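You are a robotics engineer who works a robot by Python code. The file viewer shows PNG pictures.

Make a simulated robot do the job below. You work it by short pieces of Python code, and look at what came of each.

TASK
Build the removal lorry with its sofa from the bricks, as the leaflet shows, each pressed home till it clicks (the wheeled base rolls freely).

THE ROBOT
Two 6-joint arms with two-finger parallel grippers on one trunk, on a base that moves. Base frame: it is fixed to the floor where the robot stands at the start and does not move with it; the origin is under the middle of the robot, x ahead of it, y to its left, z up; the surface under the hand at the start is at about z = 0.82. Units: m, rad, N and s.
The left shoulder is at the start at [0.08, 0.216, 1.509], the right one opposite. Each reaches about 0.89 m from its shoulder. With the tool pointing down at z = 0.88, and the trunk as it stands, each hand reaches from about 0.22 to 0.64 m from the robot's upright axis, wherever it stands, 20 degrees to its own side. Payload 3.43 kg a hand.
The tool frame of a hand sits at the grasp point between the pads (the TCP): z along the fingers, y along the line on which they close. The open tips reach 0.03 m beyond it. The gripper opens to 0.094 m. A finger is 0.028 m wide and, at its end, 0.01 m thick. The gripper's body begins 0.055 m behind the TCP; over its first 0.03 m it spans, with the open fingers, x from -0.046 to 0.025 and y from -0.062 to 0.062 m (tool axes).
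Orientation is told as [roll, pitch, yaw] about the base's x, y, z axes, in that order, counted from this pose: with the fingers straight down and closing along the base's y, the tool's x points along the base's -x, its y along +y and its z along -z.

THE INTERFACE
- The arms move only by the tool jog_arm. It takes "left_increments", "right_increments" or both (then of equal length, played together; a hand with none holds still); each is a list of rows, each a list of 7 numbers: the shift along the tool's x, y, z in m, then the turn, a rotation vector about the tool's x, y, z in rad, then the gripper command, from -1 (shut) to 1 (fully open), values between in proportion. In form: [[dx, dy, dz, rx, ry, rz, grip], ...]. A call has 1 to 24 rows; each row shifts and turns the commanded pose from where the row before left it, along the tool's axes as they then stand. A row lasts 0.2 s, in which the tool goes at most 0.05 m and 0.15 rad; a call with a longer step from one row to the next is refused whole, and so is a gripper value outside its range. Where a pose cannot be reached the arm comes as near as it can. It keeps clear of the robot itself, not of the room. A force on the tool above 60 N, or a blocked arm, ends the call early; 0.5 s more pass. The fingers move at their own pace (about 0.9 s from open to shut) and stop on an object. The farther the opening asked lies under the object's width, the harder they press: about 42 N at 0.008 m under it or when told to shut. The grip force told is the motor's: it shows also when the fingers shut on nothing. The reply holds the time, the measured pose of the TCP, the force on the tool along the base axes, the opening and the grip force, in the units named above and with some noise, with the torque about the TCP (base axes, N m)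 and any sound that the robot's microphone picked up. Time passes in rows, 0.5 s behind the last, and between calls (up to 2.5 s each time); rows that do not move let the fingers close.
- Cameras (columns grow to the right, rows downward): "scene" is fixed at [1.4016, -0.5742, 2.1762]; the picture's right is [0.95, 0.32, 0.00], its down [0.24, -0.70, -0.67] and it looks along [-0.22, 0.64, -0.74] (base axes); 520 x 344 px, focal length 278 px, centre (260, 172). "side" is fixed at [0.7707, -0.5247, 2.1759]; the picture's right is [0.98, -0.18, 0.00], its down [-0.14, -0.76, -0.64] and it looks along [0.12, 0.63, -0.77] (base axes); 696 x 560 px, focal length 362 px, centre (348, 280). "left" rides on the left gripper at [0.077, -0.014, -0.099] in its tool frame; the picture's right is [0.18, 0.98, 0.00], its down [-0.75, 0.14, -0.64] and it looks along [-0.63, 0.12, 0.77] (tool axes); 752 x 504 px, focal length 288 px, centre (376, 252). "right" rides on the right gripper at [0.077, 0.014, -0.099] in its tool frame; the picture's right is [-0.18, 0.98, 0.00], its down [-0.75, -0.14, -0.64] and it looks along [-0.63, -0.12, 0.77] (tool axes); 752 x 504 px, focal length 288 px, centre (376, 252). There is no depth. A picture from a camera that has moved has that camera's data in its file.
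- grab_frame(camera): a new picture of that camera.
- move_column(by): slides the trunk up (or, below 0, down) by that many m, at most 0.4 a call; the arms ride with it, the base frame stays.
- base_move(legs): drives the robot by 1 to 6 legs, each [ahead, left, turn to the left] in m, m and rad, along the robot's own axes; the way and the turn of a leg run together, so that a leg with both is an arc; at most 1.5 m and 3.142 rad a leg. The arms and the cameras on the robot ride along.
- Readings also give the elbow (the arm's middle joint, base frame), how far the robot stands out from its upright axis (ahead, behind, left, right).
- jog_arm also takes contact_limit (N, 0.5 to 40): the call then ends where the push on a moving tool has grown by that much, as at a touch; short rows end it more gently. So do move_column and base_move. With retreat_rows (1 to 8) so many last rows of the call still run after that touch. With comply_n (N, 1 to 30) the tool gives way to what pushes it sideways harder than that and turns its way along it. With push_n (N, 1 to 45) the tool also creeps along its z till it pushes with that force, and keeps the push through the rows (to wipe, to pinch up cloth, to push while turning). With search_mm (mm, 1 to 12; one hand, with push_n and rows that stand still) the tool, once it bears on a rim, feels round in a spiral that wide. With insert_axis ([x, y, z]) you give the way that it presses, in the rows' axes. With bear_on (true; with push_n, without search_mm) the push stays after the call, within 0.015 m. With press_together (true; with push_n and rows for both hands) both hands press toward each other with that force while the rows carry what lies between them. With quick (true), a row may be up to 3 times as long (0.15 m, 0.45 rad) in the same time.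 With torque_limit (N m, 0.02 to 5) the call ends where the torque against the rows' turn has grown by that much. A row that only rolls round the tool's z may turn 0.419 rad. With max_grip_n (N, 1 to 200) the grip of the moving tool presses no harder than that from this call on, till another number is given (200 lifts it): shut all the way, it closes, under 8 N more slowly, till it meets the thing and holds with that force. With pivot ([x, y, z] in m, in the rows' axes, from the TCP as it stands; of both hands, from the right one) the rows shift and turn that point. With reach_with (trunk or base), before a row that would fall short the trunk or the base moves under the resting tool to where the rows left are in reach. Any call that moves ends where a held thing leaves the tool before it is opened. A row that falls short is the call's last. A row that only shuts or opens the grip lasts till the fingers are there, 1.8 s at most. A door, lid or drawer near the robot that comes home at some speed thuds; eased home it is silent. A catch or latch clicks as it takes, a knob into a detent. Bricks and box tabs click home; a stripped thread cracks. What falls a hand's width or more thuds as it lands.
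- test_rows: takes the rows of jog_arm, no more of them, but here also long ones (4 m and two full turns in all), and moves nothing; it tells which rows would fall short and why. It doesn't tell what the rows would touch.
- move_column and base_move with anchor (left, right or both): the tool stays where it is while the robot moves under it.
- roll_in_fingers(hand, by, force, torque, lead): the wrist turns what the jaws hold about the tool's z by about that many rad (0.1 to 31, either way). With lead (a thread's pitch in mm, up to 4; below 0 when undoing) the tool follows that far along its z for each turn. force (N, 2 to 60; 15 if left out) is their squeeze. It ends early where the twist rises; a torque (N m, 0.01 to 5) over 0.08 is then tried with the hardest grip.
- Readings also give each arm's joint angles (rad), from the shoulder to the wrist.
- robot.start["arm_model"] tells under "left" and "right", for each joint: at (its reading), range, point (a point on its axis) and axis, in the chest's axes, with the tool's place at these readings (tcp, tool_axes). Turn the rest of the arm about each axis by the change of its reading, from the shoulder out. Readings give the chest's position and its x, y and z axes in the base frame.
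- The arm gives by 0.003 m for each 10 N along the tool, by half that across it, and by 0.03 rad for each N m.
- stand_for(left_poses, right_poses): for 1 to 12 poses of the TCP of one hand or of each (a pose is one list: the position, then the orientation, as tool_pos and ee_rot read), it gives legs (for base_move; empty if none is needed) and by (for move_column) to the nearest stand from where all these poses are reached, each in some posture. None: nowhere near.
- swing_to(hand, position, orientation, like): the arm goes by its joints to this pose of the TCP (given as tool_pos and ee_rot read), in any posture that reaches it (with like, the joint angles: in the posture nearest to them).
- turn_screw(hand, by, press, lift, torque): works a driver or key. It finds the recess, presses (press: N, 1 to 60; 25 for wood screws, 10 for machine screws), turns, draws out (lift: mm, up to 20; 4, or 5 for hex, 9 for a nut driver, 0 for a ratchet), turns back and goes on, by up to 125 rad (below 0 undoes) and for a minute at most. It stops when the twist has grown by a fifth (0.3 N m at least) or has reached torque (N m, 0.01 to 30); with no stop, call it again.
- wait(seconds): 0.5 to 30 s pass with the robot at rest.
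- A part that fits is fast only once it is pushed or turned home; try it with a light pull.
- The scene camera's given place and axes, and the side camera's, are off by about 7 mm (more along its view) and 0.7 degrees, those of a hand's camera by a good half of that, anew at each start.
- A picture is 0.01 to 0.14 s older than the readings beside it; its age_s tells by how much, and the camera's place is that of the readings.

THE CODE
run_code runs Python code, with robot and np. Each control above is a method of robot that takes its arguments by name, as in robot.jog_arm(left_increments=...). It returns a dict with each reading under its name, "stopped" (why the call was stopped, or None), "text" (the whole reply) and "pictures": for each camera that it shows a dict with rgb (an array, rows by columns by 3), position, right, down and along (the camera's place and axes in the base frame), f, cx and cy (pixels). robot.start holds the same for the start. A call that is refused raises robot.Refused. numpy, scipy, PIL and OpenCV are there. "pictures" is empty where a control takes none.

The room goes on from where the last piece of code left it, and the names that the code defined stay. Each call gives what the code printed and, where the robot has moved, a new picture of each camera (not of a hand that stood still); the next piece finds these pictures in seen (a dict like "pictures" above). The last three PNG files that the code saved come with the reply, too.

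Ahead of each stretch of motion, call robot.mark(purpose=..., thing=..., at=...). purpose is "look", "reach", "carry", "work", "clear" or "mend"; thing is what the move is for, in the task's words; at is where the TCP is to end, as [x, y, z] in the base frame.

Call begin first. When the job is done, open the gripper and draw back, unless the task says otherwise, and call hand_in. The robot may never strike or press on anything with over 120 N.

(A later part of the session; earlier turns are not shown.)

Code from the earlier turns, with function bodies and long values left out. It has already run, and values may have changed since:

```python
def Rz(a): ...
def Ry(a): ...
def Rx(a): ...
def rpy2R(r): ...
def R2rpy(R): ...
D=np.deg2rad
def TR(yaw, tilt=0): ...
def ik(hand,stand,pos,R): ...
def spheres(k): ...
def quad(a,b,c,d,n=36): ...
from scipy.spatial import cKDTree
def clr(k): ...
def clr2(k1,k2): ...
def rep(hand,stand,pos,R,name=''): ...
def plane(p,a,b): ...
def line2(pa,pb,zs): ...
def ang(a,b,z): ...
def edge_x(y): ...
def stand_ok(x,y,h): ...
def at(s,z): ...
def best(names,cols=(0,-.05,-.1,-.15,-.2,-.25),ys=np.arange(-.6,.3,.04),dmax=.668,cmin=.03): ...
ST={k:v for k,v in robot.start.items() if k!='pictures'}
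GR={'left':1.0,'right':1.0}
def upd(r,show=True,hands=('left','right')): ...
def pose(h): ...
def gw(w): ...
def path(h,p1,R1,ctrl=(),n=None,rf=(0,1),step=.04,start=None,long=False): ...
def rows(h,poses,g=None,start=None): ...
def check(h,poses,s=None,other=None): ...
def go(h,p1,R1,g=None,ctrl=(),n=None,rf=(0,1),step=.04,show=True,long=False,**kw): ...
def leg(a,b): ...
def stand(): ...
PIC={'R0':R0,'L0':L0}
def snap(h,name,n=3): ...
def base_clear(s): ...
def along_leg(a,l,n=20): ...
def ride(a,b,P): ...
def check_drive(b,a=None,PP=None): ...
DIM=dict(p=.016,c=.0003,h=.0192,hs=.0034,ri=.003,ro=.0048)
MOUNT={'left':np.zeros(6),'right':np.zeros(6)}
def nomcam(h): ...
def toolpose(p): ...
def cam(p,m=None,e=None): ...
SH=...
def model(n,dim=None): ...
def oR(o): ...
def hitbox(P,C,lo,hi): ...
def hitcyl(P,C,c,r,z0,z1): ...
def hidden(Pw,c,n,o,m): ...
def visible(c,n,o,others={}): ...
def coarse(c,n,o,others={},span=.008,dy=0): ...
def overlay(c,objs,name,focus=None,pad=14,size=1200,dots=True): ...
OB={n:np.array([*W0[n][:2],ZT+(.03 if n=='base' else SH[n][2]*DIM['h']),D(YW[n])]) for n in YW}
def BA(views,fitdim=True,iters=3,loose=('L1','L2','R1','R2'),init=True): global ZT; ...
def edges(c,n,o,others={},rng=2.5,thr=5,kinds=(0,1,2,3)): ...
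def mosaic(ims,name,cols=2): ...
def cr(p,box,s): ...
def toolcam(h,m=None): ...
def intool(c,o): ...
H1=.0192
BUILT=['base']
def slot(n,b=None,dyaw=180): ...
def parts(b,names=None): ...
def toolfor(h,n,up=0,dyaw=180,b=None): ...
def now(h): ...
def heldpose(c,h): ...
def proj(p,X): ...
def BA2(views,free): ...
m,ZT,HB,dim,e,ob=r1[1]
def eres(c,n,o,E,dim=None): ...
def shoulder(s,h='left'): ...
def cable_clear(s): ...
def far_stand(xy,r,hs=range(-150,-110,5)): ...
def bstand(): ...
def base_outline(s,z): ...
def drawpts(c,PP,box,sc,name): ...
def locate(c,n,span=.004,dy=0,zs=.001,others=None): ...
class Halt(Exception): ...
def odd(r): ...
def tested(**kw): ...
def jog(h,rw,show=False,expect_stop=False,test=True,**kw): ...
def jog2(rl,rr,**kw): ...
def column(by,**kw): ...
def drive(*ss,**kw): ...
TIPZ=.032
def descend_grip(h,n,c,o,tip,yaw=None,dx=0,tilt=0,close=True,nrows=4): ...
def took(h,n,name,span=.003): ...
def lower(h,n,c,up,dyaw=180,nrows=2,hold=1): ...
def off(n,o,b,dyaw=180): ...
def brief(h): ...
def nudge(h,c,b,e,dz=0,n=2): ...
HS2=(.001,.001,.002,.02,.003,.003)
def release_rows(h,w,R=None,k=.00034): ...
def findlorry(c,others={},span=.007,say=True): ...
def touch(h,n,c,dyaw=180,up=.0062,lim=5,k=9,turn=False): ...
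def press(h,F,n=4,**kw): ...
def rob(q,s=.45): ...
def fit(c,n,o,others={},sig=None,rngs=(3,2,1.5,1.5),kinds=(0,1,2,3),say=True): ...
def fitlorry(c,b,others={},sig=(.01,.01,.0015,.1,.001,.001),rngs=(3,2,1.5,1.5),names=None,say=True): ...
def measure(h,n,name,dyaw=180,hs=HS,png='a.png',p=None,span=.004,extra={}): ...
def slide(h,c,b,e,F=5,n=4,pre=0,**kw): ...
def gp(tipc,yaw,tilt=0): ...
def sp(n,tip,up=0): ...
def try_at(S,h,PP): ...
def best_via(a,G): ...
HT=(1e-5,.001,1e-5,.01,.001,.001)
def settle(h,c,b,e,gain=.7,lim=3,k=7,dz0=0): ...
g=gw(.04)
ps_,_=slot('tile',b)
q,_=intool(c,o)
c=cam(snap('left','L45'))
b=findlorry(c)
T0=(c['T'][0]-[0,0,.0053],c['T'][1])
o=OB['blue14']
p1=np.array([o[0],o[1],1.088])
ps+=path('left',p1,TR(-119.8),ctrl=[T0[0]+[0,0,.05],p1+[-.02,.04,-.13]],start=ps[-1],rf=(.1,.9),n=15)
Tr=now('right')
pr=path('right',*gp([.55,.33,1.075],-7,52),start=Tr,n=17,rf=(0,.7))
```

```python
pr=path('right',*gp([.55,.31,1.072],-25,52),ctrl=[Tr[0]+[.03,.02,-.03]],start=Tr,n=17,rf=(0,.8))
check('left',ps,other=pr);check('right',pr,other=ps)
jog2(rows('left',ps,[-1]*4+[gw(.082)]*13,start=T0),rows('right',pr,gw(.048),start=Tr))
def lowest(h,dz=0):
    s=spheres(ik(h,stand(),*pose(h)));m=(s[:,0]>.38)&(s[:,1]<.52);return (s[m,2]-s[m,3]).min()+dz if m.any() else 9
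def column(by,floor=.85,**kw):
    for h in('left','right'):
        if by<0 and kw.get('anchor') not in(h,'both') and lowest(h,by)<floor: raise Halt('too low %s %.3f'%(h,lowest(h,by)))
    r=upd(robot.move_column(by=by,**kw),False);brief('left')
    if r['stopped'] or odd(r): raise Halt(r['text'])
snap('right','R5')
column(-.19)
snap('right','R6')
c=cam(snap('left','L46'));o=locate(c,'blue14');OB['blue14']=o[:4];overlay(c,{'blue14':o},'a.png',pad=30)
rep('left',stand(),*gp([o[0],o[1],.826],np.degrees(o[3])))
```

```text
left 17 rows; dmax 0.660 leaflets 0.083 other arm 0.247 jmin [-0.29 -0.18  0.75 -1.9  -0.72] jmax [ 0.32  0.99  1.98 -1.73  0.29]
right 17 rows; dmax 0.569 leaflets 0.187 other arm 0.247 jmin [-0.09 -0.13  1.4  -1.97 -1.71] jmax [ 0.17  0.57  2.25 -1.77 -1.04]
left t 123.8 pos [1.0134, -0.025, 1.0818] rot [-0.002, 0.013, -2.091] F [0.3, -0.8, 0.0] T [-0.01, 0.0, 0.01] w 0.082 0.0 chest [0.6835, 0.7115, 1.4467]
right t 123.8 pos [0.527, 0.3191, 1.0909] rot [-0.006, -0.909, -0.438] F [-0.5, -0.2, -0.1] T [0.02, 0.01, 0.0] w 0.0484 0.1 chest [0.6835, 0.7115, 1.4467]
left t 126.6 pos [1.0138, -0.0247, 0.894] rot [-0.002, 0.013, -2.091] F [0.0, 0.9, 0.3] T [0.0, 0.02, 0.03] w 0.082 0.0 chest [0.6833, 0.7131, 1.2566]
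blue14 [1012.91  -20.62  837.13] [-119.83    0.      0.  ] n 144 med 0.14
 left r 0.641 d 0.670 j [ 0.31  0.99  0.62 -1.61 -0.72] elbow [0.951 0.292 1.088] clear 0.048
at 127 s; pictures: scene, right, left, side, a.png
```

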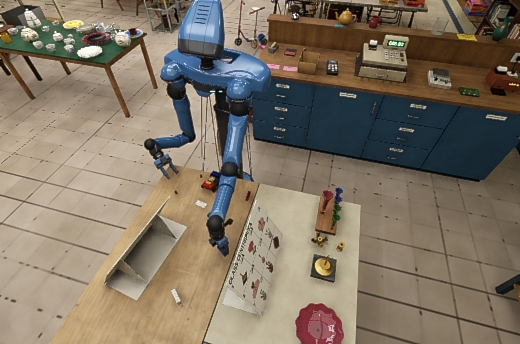

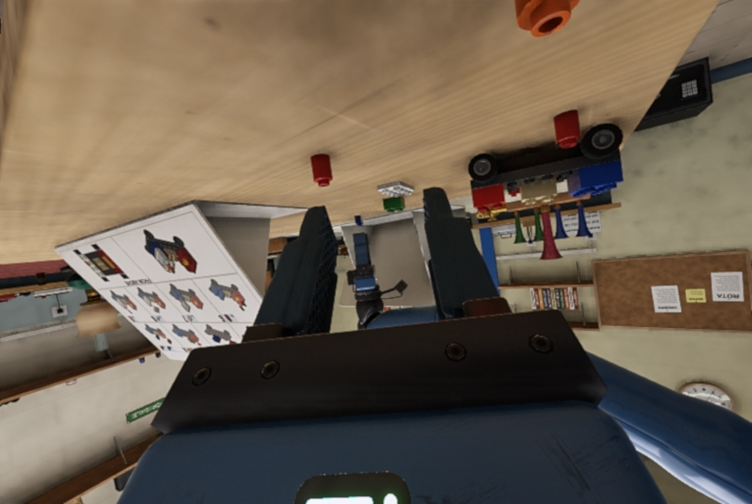

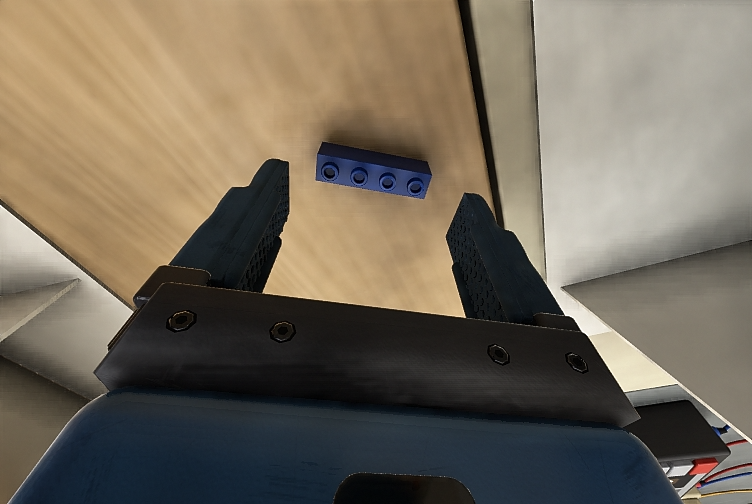

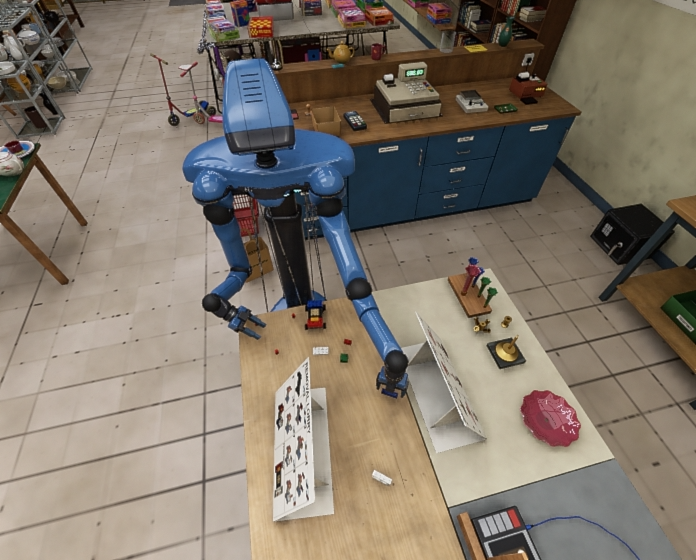

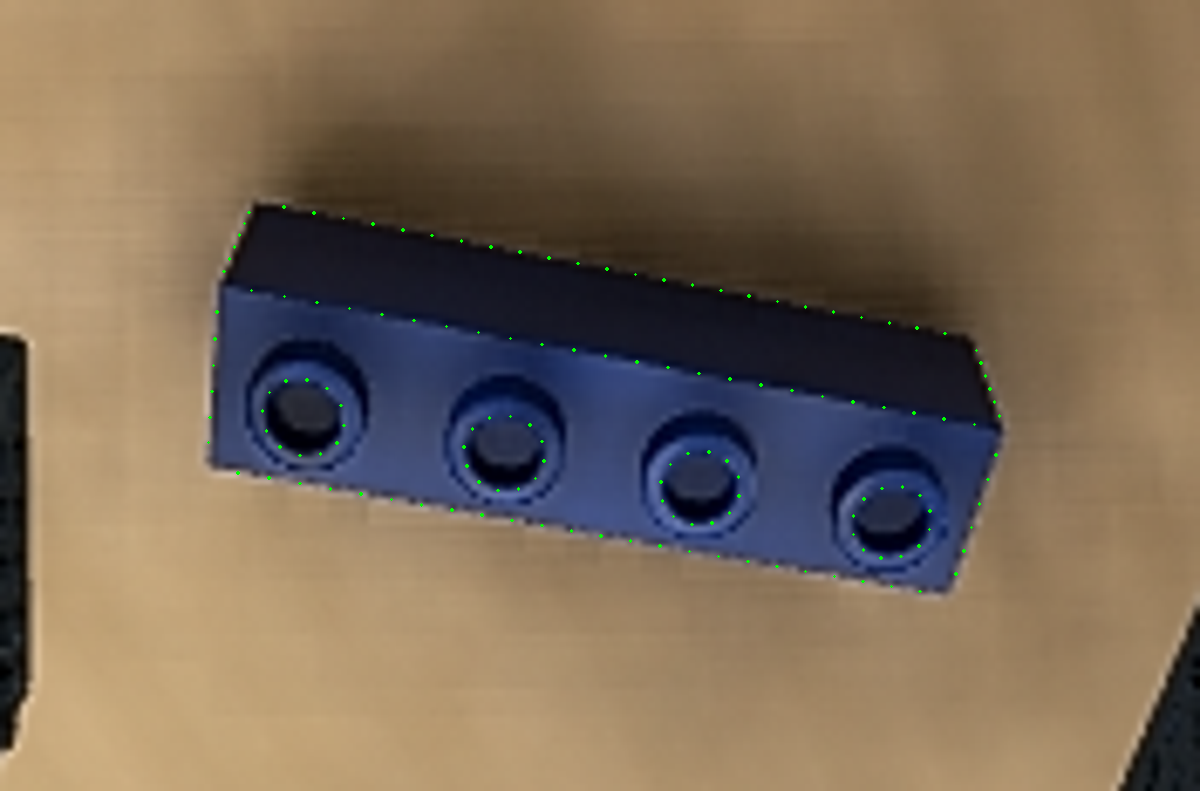

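```python
descend_grip('left','blue14',c,o,.0062)
c,o=took('left','blue14','L47');del OB['blue14']
assert .061<ST['left_grip_width']<.065
robot.mark(purpose='carry',thing='blue 1x4 brick',at=toolfor('left','blue14')[0].tolist())
column(.205)
T0=now('left');p1,R1=toolfor('left','blue14',.014)
ps=path('left',p1,R1,ctrl=[T0[0]+[-.04,.08,-.14],p1+[.01,0,.045]],start=T0,rf=(.0,.9));ps.append(ps[-1]);check('left',ps);print(np.array([a[0] for a in ps]).round(3)[-6:])
jog('left',rows('left',ps,start=T0))
c,o,b=measure('left','blue14','L48',span=.007)
```

```text
left 4 rows; dmax 0.670 leaflets 0.048 other arm 0.331 jmin [ 0.31  0.99  0.62 -1.69 -0.72] jmax [ 0.31  1.    0.69 -1.6  -0.71]
left t 128.9 pos [1.0125, -0.0231, 0.8544] rot [-0.004, -0.004, -2.098] F [-0.7, -0.1, -0.8] T [-0.01, 0.0, 0.0] w 0.0629 41.4 chest [0.6833, 0.7128, 1.2565]
   !!  {'left_mean force': [-0.07, 0.14, 0.12], 'right_mean force': [-0.07, -0.1, 0.13]}
blue14 [1011.86  -21.96  837.75] [-120.22   -0.02    0.1 ] n 110 med 0.15
  in tool mm [-0.31 -0.25 17.84] rot deg [-0.34  0.31  0.02]
left t 132.0 pos [1.0135, -0.0233, 1.0602] rot [-0.004, -0.004, -2.098] F [-0.7, -0.2, -1.2] T [0.01, 0.02, 0.0] w 0.0628 41.0 chest [0.6839, 0.712, 1.4604]
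left 16 rows; dmax 0.666 leaflets 0.084 other arm 0.174 jmin [-0.4  -0.39  0.68 -1.87 -0.71] jmax [ 0.31  0.93  2.14 -1.61  0.4 ]
[[0.841 0.313 0.947]
 [0.823 0.348 0.943]
 [0.804 0.382 0.939]
 [0.788 0.409 0.932]
 [0.781 0.418 0.921]
 [0.781 0.418 0.921]]
left t 135.5 pos [0.7791, 0.4172, 0.9218] rot [-0.002, -0.001, -1.686] F [0.0, 0.6, 0.5] T [0.05, -0.01, -0.01] w 0.0628 41.1 chest [0.6838, 0.7123, 1.4605]
blue14 [780.07 418.84 904.9 ] [-96.63   0.11   0.42] n 106 med 0.22
  in tool mm [-0.5  -0.29 18.02] rot deg [-0.34  0.33  0.06]
lorry [777.22 377.5  850.8 ] [83.21  0.01 -0.03] {'base': (68, 0.16), 'red24': (66, 0.13), 'blue24': (100, 0.2), 'tan': (67, 0.13), 'tile': (29, 0.12)}
  part minus slot (lorry axes) mm [ 1.49  2.06 15.68] foot [ 1.61  2.02 15.68] rot deg [-0.12 -0.38  0.16]
at 135 s; pictures: scene, right, left, side, a.png
```

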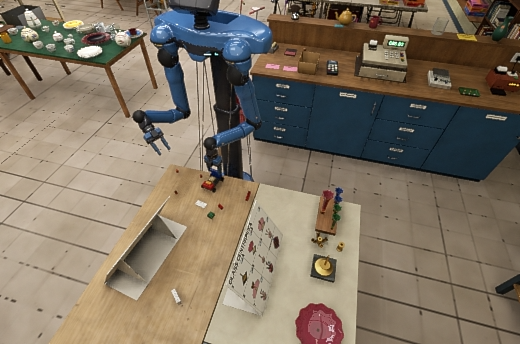

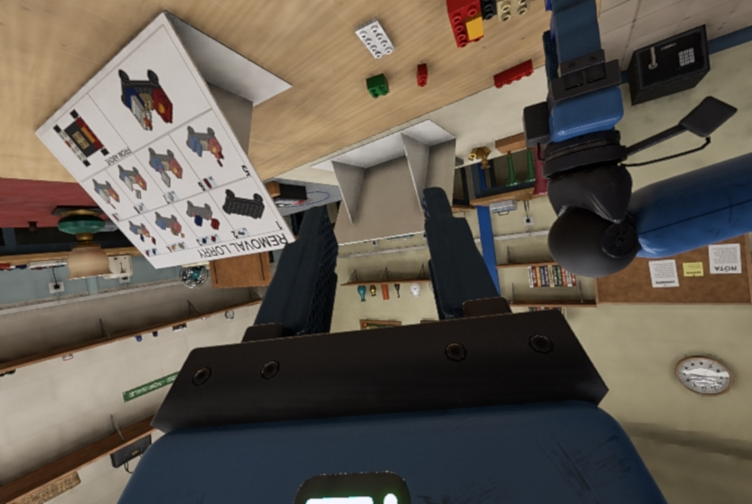

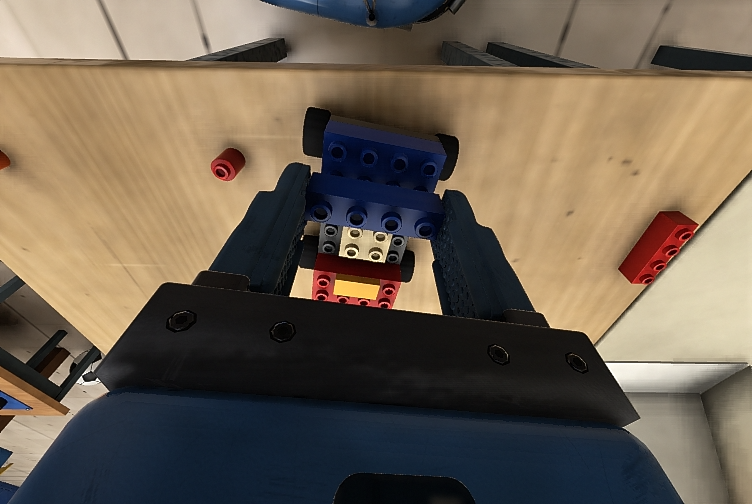

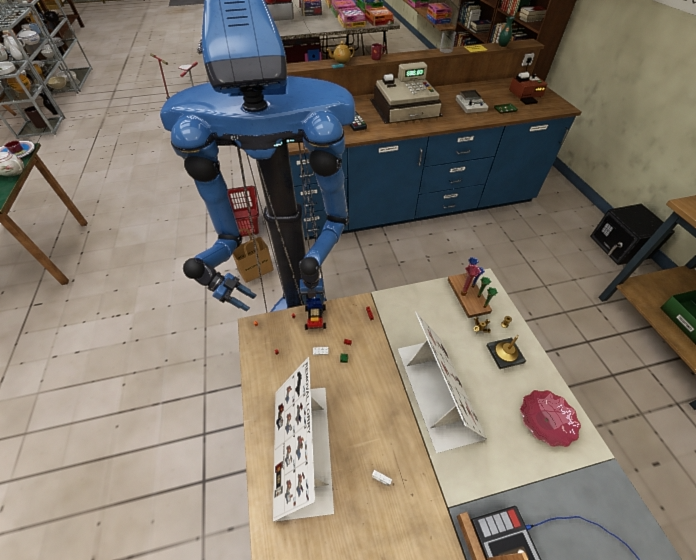

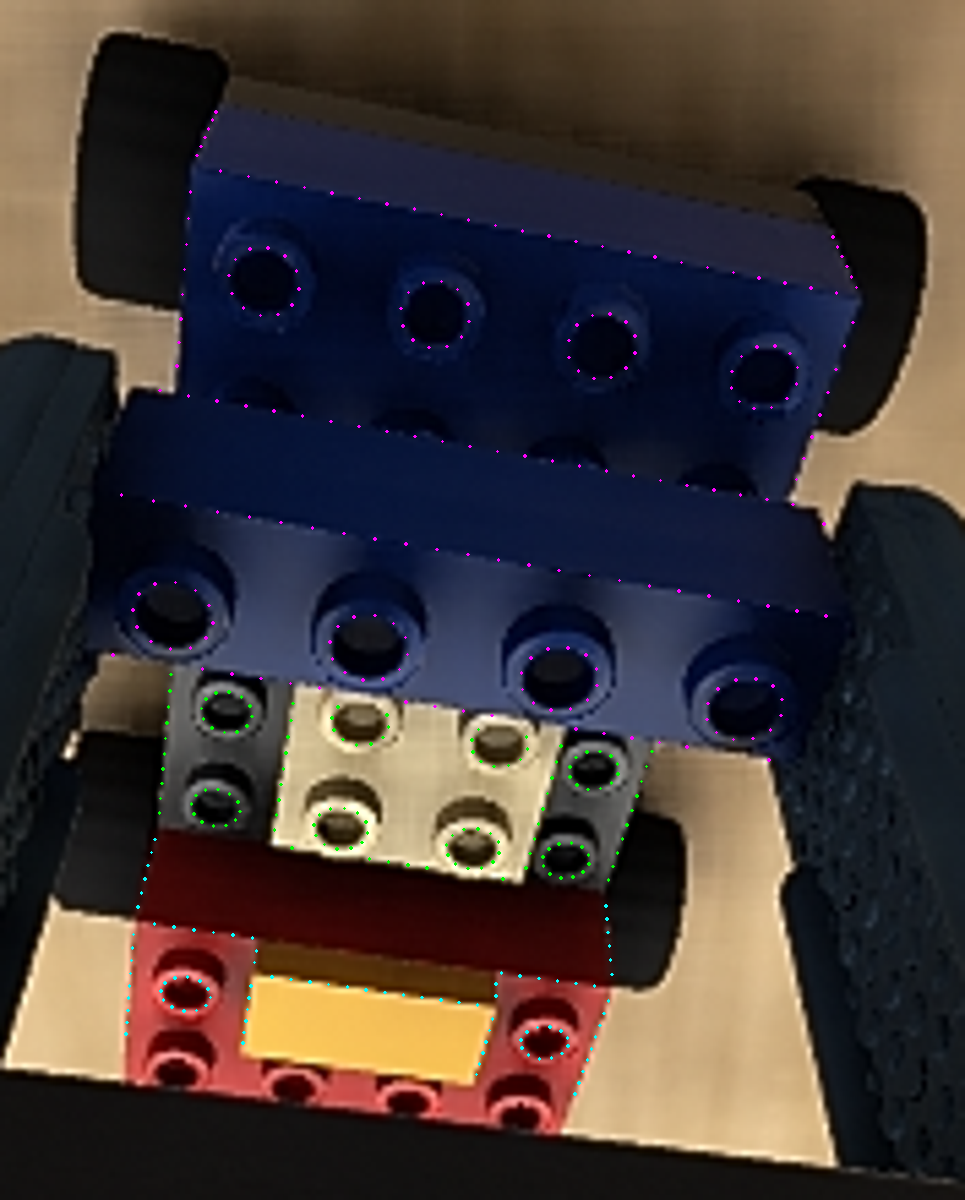

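```python
snap('right','R7')
def foot(n,o,b,dyaw=180):
    ps_,Rs=slot(n,b,dyaw);return oR(b).T@(o[:3]+(oR(o)-Rs)@[0,0,-SH[n][2]*H1]-ps_)*1e3
def lower2(h,n,c,o,b,up=6.5,gain=.8,dyaw=180):
    e=foot(n,o,b,dyaw);d=c['T'][1].T@(oR(b)@(np.array([-e[0]*gain,-e[1]*gain,up-e[2]])/1e3))
    jog(h,[[*map(float,d*.6),0,0,0,GR[h]],[*map(float,d*.4),0,0,0,GR[h]],[0]*6+[GR[h]]])
lower2('left','blue14',c,o,b)
c,o,b=measure('left','blue14','L49')
robot.mark(purpose='work',thing='blue 1x4 brick',at=toolfor('left','blue14')[0].tolist())
settle('left',c,b,foot('blue14',o,b),gain=.9,k=8)
c,o,b=measure('left','blue14','L50')
```

```text
left t 136.2 pos [0.781, 0.4157, 0.9137] rot [-0.002, -0.001, -1.686] F [0.3, 0.1, -0.1] T [-0.01, -0.01, -0.02] w 0.0628 40.7 chest [0.6838, 0.7124, 1.4605]
blue14 [781.02 417.28 896.28] [-96.61   0.17   0.31] n 109 med 0.15
  in tool mm [-0.48 -0.3  18.03] rot deg [-0.34  0.35  0.04]
lorry [776.77 377.62 851.06] [83.28 -0.01 -0.01] {'base': (70, 0.15), 'red24': (48, 0.12), 'blue24': (90, 0.19), 'tan': (76, 0.16), 'tile': (20, 0.12)}
  part minus slot (lorry axes) mm [-0.04  0.41  6.81] foot [0.06 0.36 6.81] rot deg [-0.15 -0.3   0.11]
left t 138.2 pos [0.7803, 0.4141, 0.9089] rot [-0.002, -0.002, -1.686] F [0.3, 0.3, 0.4] T [-0.01, -0.04, -0.01] w 0.0628 40.2 chest [0.6838, 0.7125, 1.4605]
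   !! stopped in row 8 (left hand): the force on the tool changed by as much as was asked; the commanded pose now li {}
blue14 [781.65 415.86 891.84] [-96.52   0.18   0.32] n 106 med 0.15
  in tool mm [-0.51 -0.32 17.98] rot deg [-0.34  0.36 -0.04]
lorry [777.04 376.5  850.3 ] [83.36 -0.   -0.02] {'base': (72, 0.16), 'red24': (35, 0.13), 'blue24': (89, 0.16), 'tan': (78, 0.13), 'tile': (18, 0.13)}
  part minus slot (lorry axes) mm [-0.28 -0.03  3.12] foot [-0.18 -0.09  3.12] rot deg [-0.17 -0.3   0.12]
at 138 s; pictures: scene, left, side, a.png
```

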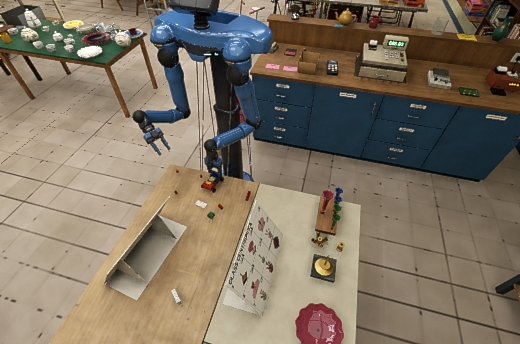

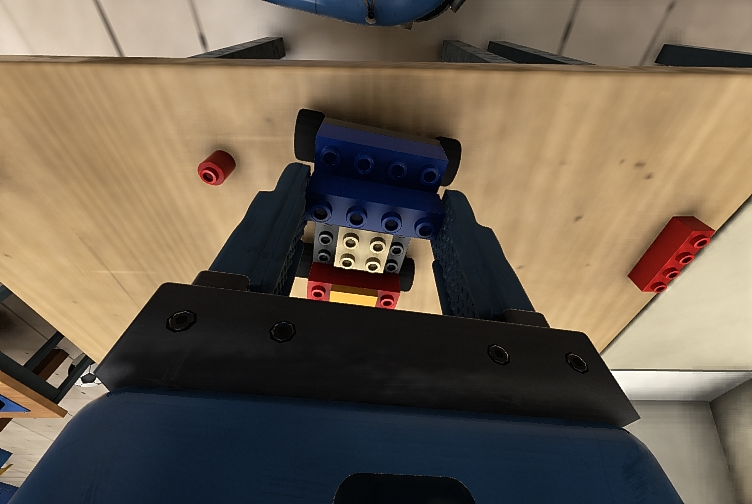

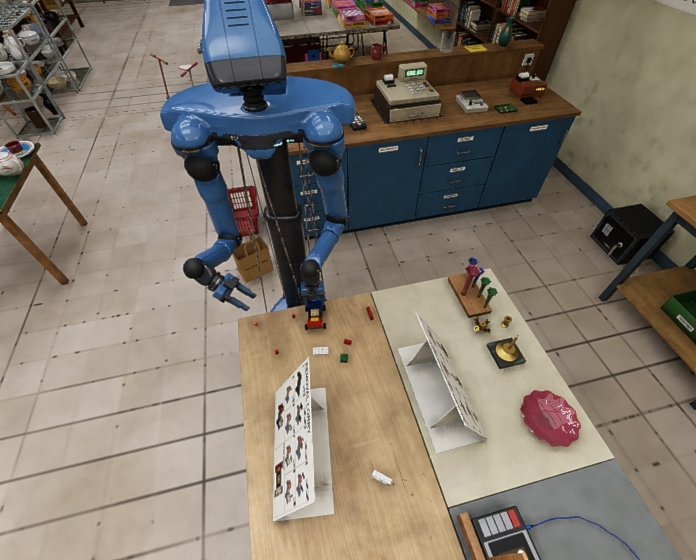

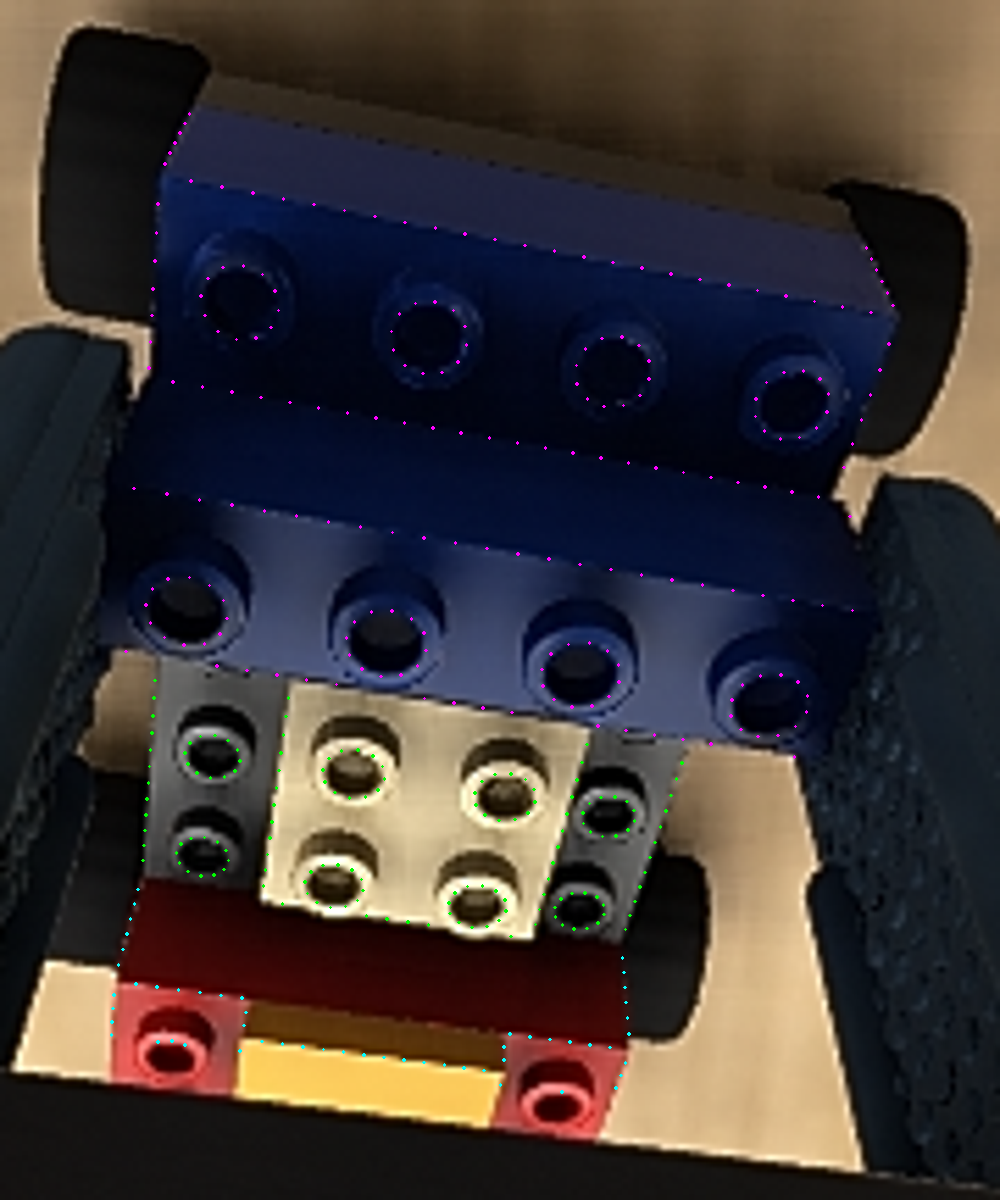

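```python
press('left',20,5)
c,o,b=measure('left','blue14','L51',hs=HS2)
# shape of the left hand as the right camera saw it
def handboxes(h,w):
    s=-1 if h=='left' else 1;w=w/2
    B=[([-.014,w,.008],[.014,w+.011,.032]),([-.016,w,-.05],[.016,w+.021,.008]),([-.02,w,-.06],[.02,w+.027,-.043])]
    B+=[([a[0],-b_[1],a[2]],[b_[0],-a[1],b_[2]]) for a,b_ in B]
    B+=[([-.025,-.063,-.10],[.025,.063,-.055]),([-.05,-.025,-.115],[-.02,.025,-.06]),([-.036,-.036,-.2],[.036,.036,-.1]),([.055,s*.014-.016,-.128],[.102,s*.014+.016,-.088]),([.03,s*.014-.012,-.14],[.08,s*.014+.012,-.1])]
    return B
def boxpts(B,step=.005):
    P=[]
    for lo,hi in B:
        g=np.stack(np.meshgrid(*[np.linspace(a,b_,int((b_-a)/step)+2) for a,b_ in zip(lo,hi)]),-1).reshape(-1,3)
        P.append(g[(np.isclose(g,lo)|np.isclose(g,hi)).sum(1)>=(1 if step>.003 else 2)])
    return np.vstack(P)
def handgap(PL,wl,PR,wr):
    A=boxpts(handboxes('left',wl))@PL[1].T+PL[0];B=boxpts(handboxes('right',wr))@PR[1].T+PR[0];return cKDTree(A).query(B)[0].min()
TL=cam(PIC['L48'])['T'];c7=cam(PIC['R7'])
drawpts(c7,[(boxpts(handboxes('left',.063),.003)@TL[1].T+TL[0],'lime')],(480,0,752,290),4,'b.png')
LA=np.degrees(b[3])
def lp(s,y,z): return OB['base'][:3]+oR(OB['base'])@[s,y,z]
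for tl in(45,50,55,60):
    PR=gp(lp(.048,.021,.020),LA-90,tl)
    print(tl,[round(handgap(gp(sp('red14',.007,up),LA-180),.08,PR,.032),3) for up in(0,.015,.04)],'lowest',(boxpts(handboxes('right',.05)[-4:])@PR[1].T+PR[0])[:,2].min().round(3))
```

```text
left t 139.4 pos [0.7803, 0.4142, 0.9057] rot [-0.007, -0.008, -1.687] F [3.0, 0.3, 19.0] T [0.14, 0.05, -0.01] w 0.0628 40.6 chest [0.6835, 0.7139, 1.4607]
   !!  {'left_mean force': [2.51, -0.32, 13.05], 'right_mean force': [-0.11, -0.03, 0.09], 'heard': 'click'}
blue14 [781.46 414.39 889.38] [-96.64  -0.18  -0.05] n 88 med 0.16
  in tool mm [-0.65 -0.26 18.25] rot deg [-0.36  0.44  0.03]
lorry [776.71 374.98 851.45] [83.37  0.01 -0.  ] {'base': (80, 0.17), 'red24': (28, 0.25), 'blue24': (84, 0.23), 'tan': (90, 0.13), 'tile': (4, 0.13)}
  part minus slot (lorry axes) mm [-0.24 -0.17 -0.47] foot [-0.26 -0.11 -0.47] rot deg [ 0.17  0.05 -0.01]
45 [np.float64(0.019), np.float64(0.023), np.float64(0.025)] lowest 0.884
50 [np.float64(0.022), np.float64(0.027), np.float64(0.027)] lowest 0.87
55 [np.float64(0.026), np.float64(0.03), np.float64(0.03)] lowest 0.857
60 [np.float64(0.031), np.float64(0.034), np.float64(0.034)] lowest 0.843
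at 140 s; pictures: scene, left, side, a.png, b.png
```

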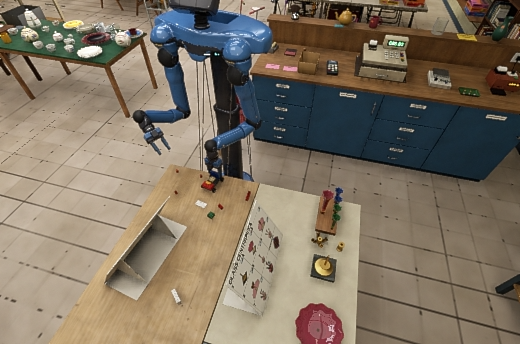

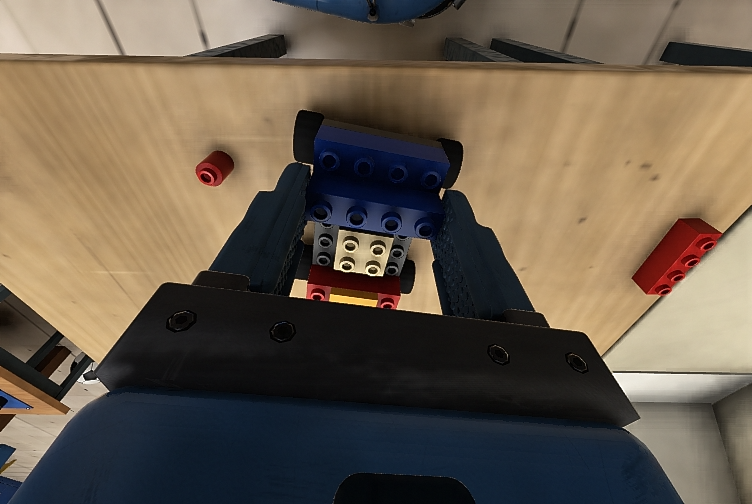

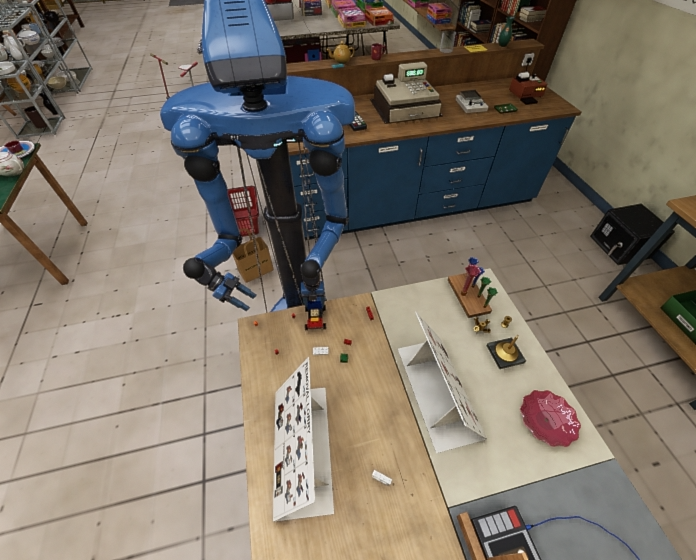

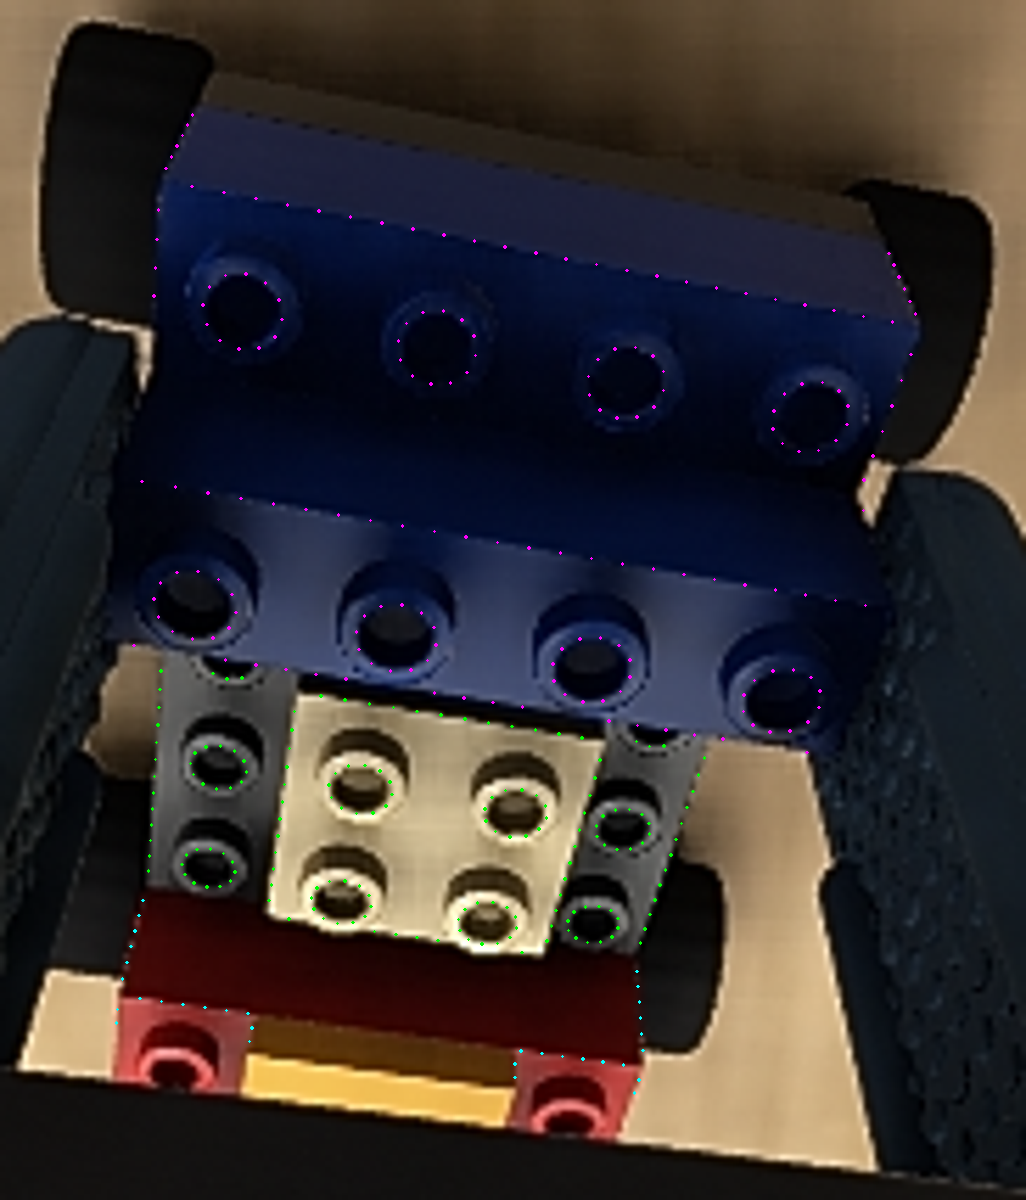

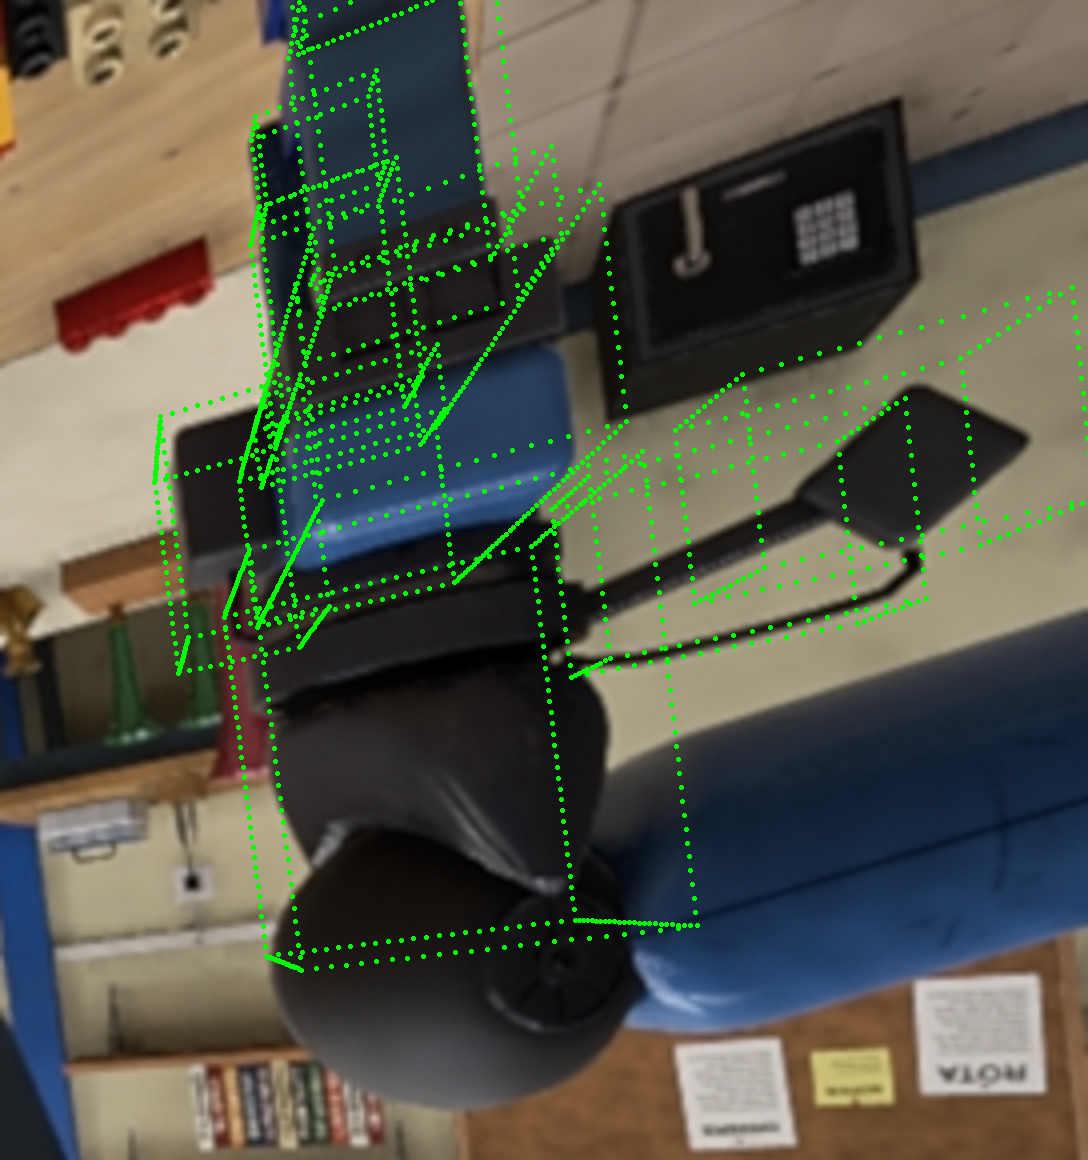

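```python
BUILT.append('blue14')
MOUNT['right']=np.array([5.9,0.0,2.3,0.53,2.69,-4.34])*1e-3
robot.mark(purpose='clear',thing='blue 1x4 brick',at=(c['T'][0]+[0,0,.03]).tolist())
jog('left',release_rows('left',.08))
c=cam(snap('left','L52'));b=findlorry(c);OB['base']=b[:4];LA=np.degrees(b[3]);T0=c['T']
OB['red14'][3]-=np.pi;o=OB['red14'];p1=np.array([o[0],o[1],.895])
ps=path('left',p1,TR(np.degrees(o[3])),ctrl=[T0[0]+[0,0,.06],T0[0]+[0,0,.06],p1+[0,0,.06]],start=T0,rf=(.15,.97),n=14);ps.append(ps[-1])
HOLD=gp(lp(.048,.021,.0205),LA-90,52);Tr=now('right')
pre=(HOLD[0]-.035*HOLD[1][:,2],HOLD[1])
pr=path('right',*pre,start=Tr,n=14);pr.append(pr[-1])
check('left',ps,other=pr);check('right',pr,other=ps);print(np.array([a[0] for a in ps]).round(3)[:6])
robot.mark(purpose='reach',thing='red 1x4 brick (sofa back)',at=[float(o[0]),float(o[1]),.858])
jog2(rows('left',ps,gw(.082),start=T0),rows('right',pr,gw(.046),start=Tr))
c=cam(snap('left','L53'));o=locate(c,'red14');OB['red14']=o[:4]
cR=cam(snap('right','R8'));bR=findlorry(cR);overlay(cR,parts(bR),'a.png',pad=60)
print('grip point in right tool',((HOLD[0]+TIPZ*HOLD[1][:,2]-OB['base'][:3]+bR[:3]-cR['T'][0])@cR['T'][1]*1e3).round(1))
```

```text
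left t 140.6 pos [0.7815, 0.4159, 0.9054] rot [-0.007, -0.006, -1.687] F [-0.4, 0.2, -0.8] T [-0.01, 0.03, -0.01] w 0.0797 0.0 chest [0.6837, 0.7119, 1.461]
lorry [775.   377.22 851.11] [83.44  0.01  0.  ] {'base': (80, 0.16), 'red24': (26, 0.13), 'blue24': (92, 0.16), 'tan': (90, 0.12), 'tile': (2, 0.19), 'blue14': (111, 0.13)}
left 15 rows; dmax 0.460 leaflets 0.185 other arm 0.137 jmin [-0.4  -0.4   1.89 -1.83 -1.95] jmax [ 0.59 -0.2   2.23 -1.69  0.4 ]
right 15 rows; dmax 0.477 leaflets 0.262 other arm 0.137 jmin [-0.51 -0.36  1.82 -1.77 -1.32] jmax [ 0.16 -0.15  2.25 -1.11 -1.06]
[[0.781 0.418 0.916]
 [0.784 0.417 0.935]
 [0.801 0.412 0.95 ]
 [0.823 0.406 0.955]
 [0.847 0.4   0.955]
 [0.87  0.394 0.954]]
left t 143.9 pos [1.019, 0.3503, 0.8939] rot [-0.003, 0.0, -3.05] F [0.9, 0.4, -0.6] T [0.0, 0.0, 0.01] w 0.0825 0.0 chest [0.6835, 0.7122, 1.4611]
right t 143.9 pos [0.7083, 0.4334, 0.9139] rot [0.002, -0.909, -0.117] F [-0.2, -0.8, 0.7] T [0.02, 0.01, -0.02] w 0.0453 0.1 chest [0.6835, 0.7122, 1.4611]
red14 [1019.86  353.18  836.66] [-174.97   -0.      0.  ] n 144 med 0.16
lorry [778.2  376.58 850.83] [83.58 -0.04  0.08] {'base': (90, 0.3), 'red24': (64, 0.26), 'blue24': (67, 0.17), 'tan': (58, 0.14), 'tile': (41, 0.13), 'blue14': (80, 0.36)}
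grip point in right tool [-0.3 -1.  69.5]
at 144 s; pictures: scene, right, left, side, a.png
```

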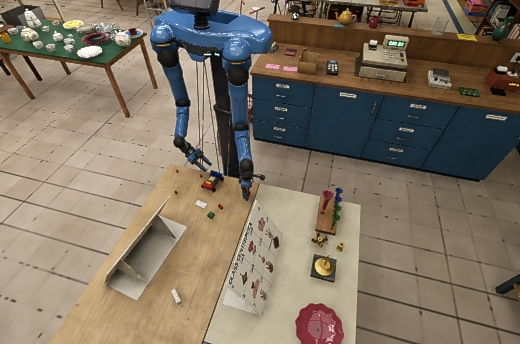

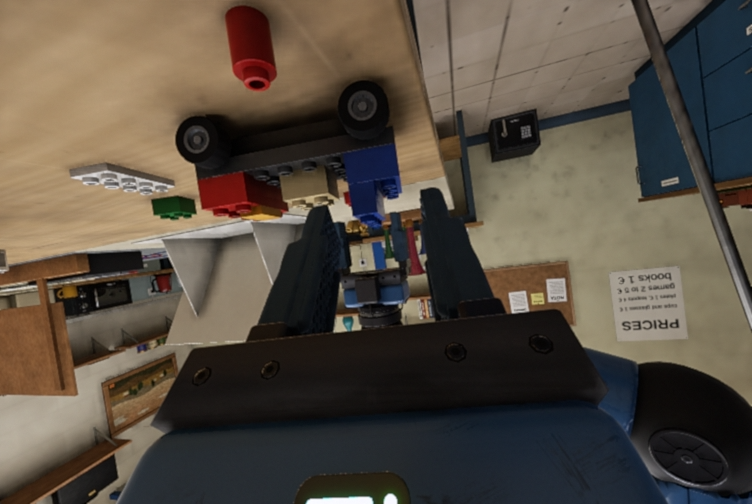

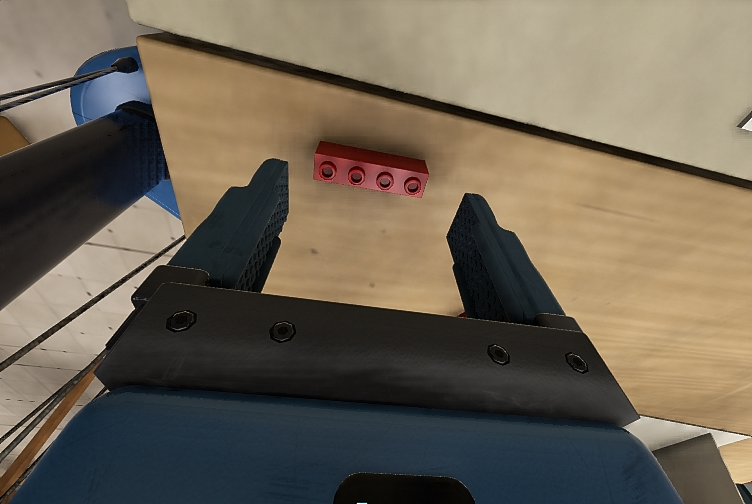

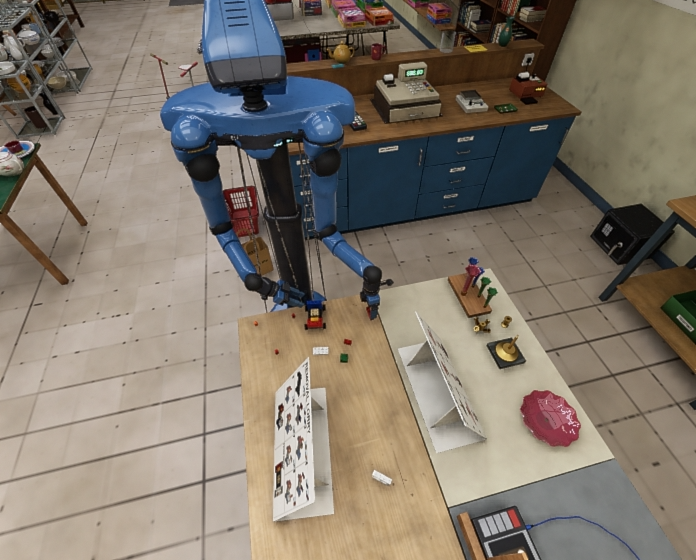

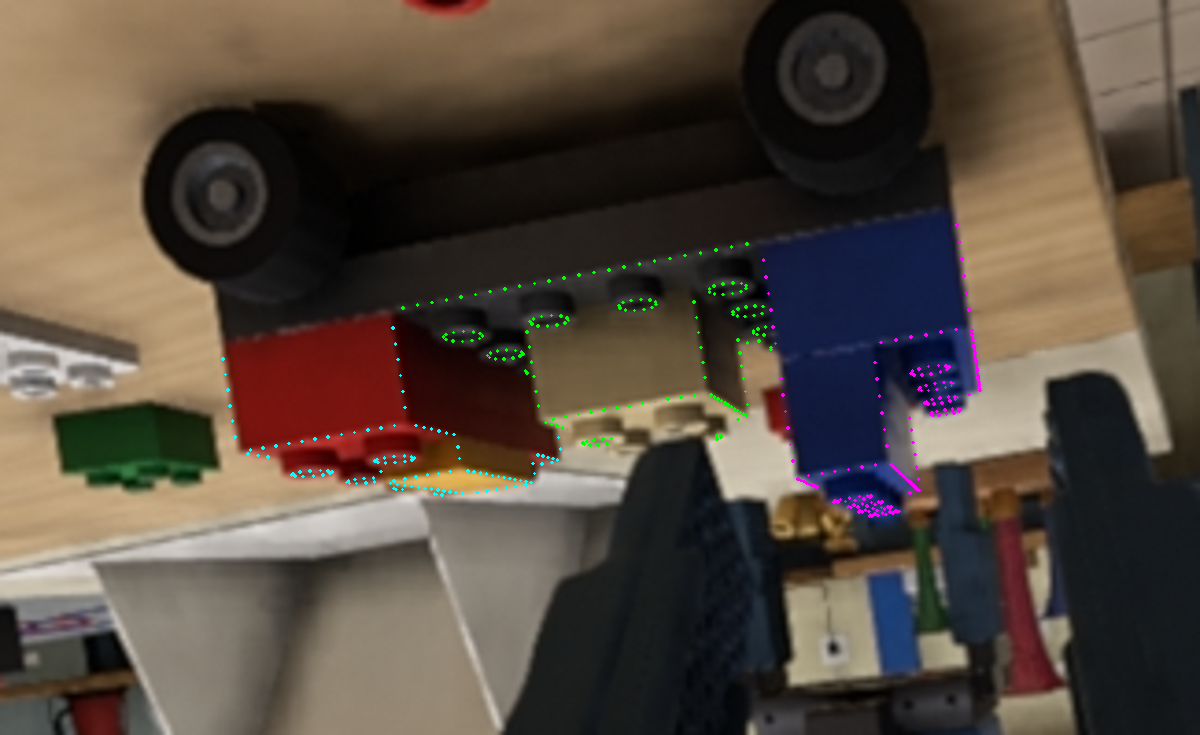

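```python
PL=gp([o[0],o[1],ZT+.0072],np.degrees(o[3]))
ps=path('left',*PL,start=c['T'],n=4);rl=rows('left',ps,start=c['T'])+[[0]*6+[GR['left']],[0]*6+[-1]]
d=np.array([-.3,-1.,69.3-32])/1e3;rr=[[*map(float,d*f),0,0,0,GR['right']] for f in(.2,.35,.3,.15)]+[[0]*6+[GR['right']],[0]*6+[gw(.0285)]]
jog2(rl,rr)
c,o=took('left','red14','L54');del OB['red14']
cR=cam(snap('right','R9'));bR=findlorry(cR);overlay(cR,parts(bR),'b.png',pad=60)
T0=c['T'];p1,R1=toolfor('left','red14',.015)
ps=path('left',p1,R1,ctrl=[T0[0]+[0,0,.1],p1+[.02,-.015,.04]],start=T0,rf=(.05,.85));ps.append(ps[-1]);check('left',ps)
print([round(handgap(P,.064,cR['T'],.032),3) for P in ps[-7:]]);print(np.array([a[0] for a in ps]).round(3)[-7:])
rw=rows('left',ps,start=T0);print(robot.test_rows(left_increments=rw+[[0,0,.012,0,0,0,-1]]*2)['text'])
```

```text
left t 146.2 pos [1.0189, 0.3526, 0.858] rot [-0.002, 0.002, -3.057] F [-0.2, -0.3, 1.0] T [0.06, 0.0, -0.04] w 0.0622 41.6 chest [0.6836, 0.7122, 1.4611]
   !!  {'left_mean force': [-0.06, -0.08, 0.54], 'right_mean force': [-0.17, -0.13, -0.14]}
right t 146.2 pos [0.7371, 0.4288, 0.8895] rot [0.001, -0.908, -0.118] F [-0.6, 0.4, -0.7] T [0.04, 0.02, -0.04] w 0.0311 11.5 chest [0.6836, 0.7122, 1.4611]
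   !!  {'left_mean force': [-0.06, -0.08, 0.54], 'right_mean force': [-0.17, -0.13, -0.14]}
red14 [1021.68  353.98  837.58] [-174.79   -0.01    0.14] n 113 med 0.20
  in tool mm [-0.48 -0.1  22.04] rot deg [-0.12  0.11 -0.25]
lorry [778.69 375.91 851.35] [83.61 -0.01 -0.05] {'base': (61, 0.38), 'red24': (61, 0.17), 'blue24': (34, 0.56), 'tan': (13, 0.24), 'tile': (41, 0.37), 'blue14': (41, 0.15)}
left 15 rows; dmax 0.482 leaflets 0.182 other arm 0.030 jmin [-0.28 -0.22  1.8  -1.86 -1.97] jmax [ 0.6  -0.13  2.06 -1.61  0.28]
[np.float64(0.083), np.float64(0.07), np.float64(0.058), np.float64(0.048), np.float64(0.034), np.float64(0.029), np.float64(0.029)]
[[0.865 0.327 0.949]
 [0.841 0.323 0.949]
 [0.816 0.321 0.947]
 [0.793 0.319 0.942]
 [0.775 0.32  0.934]
 [0.769 0.322 0.927]
 [0.769 0.322 0.927]]
every row is in reach
at 146 s; pictures: scene, right, left, side, a.png, b.png
```

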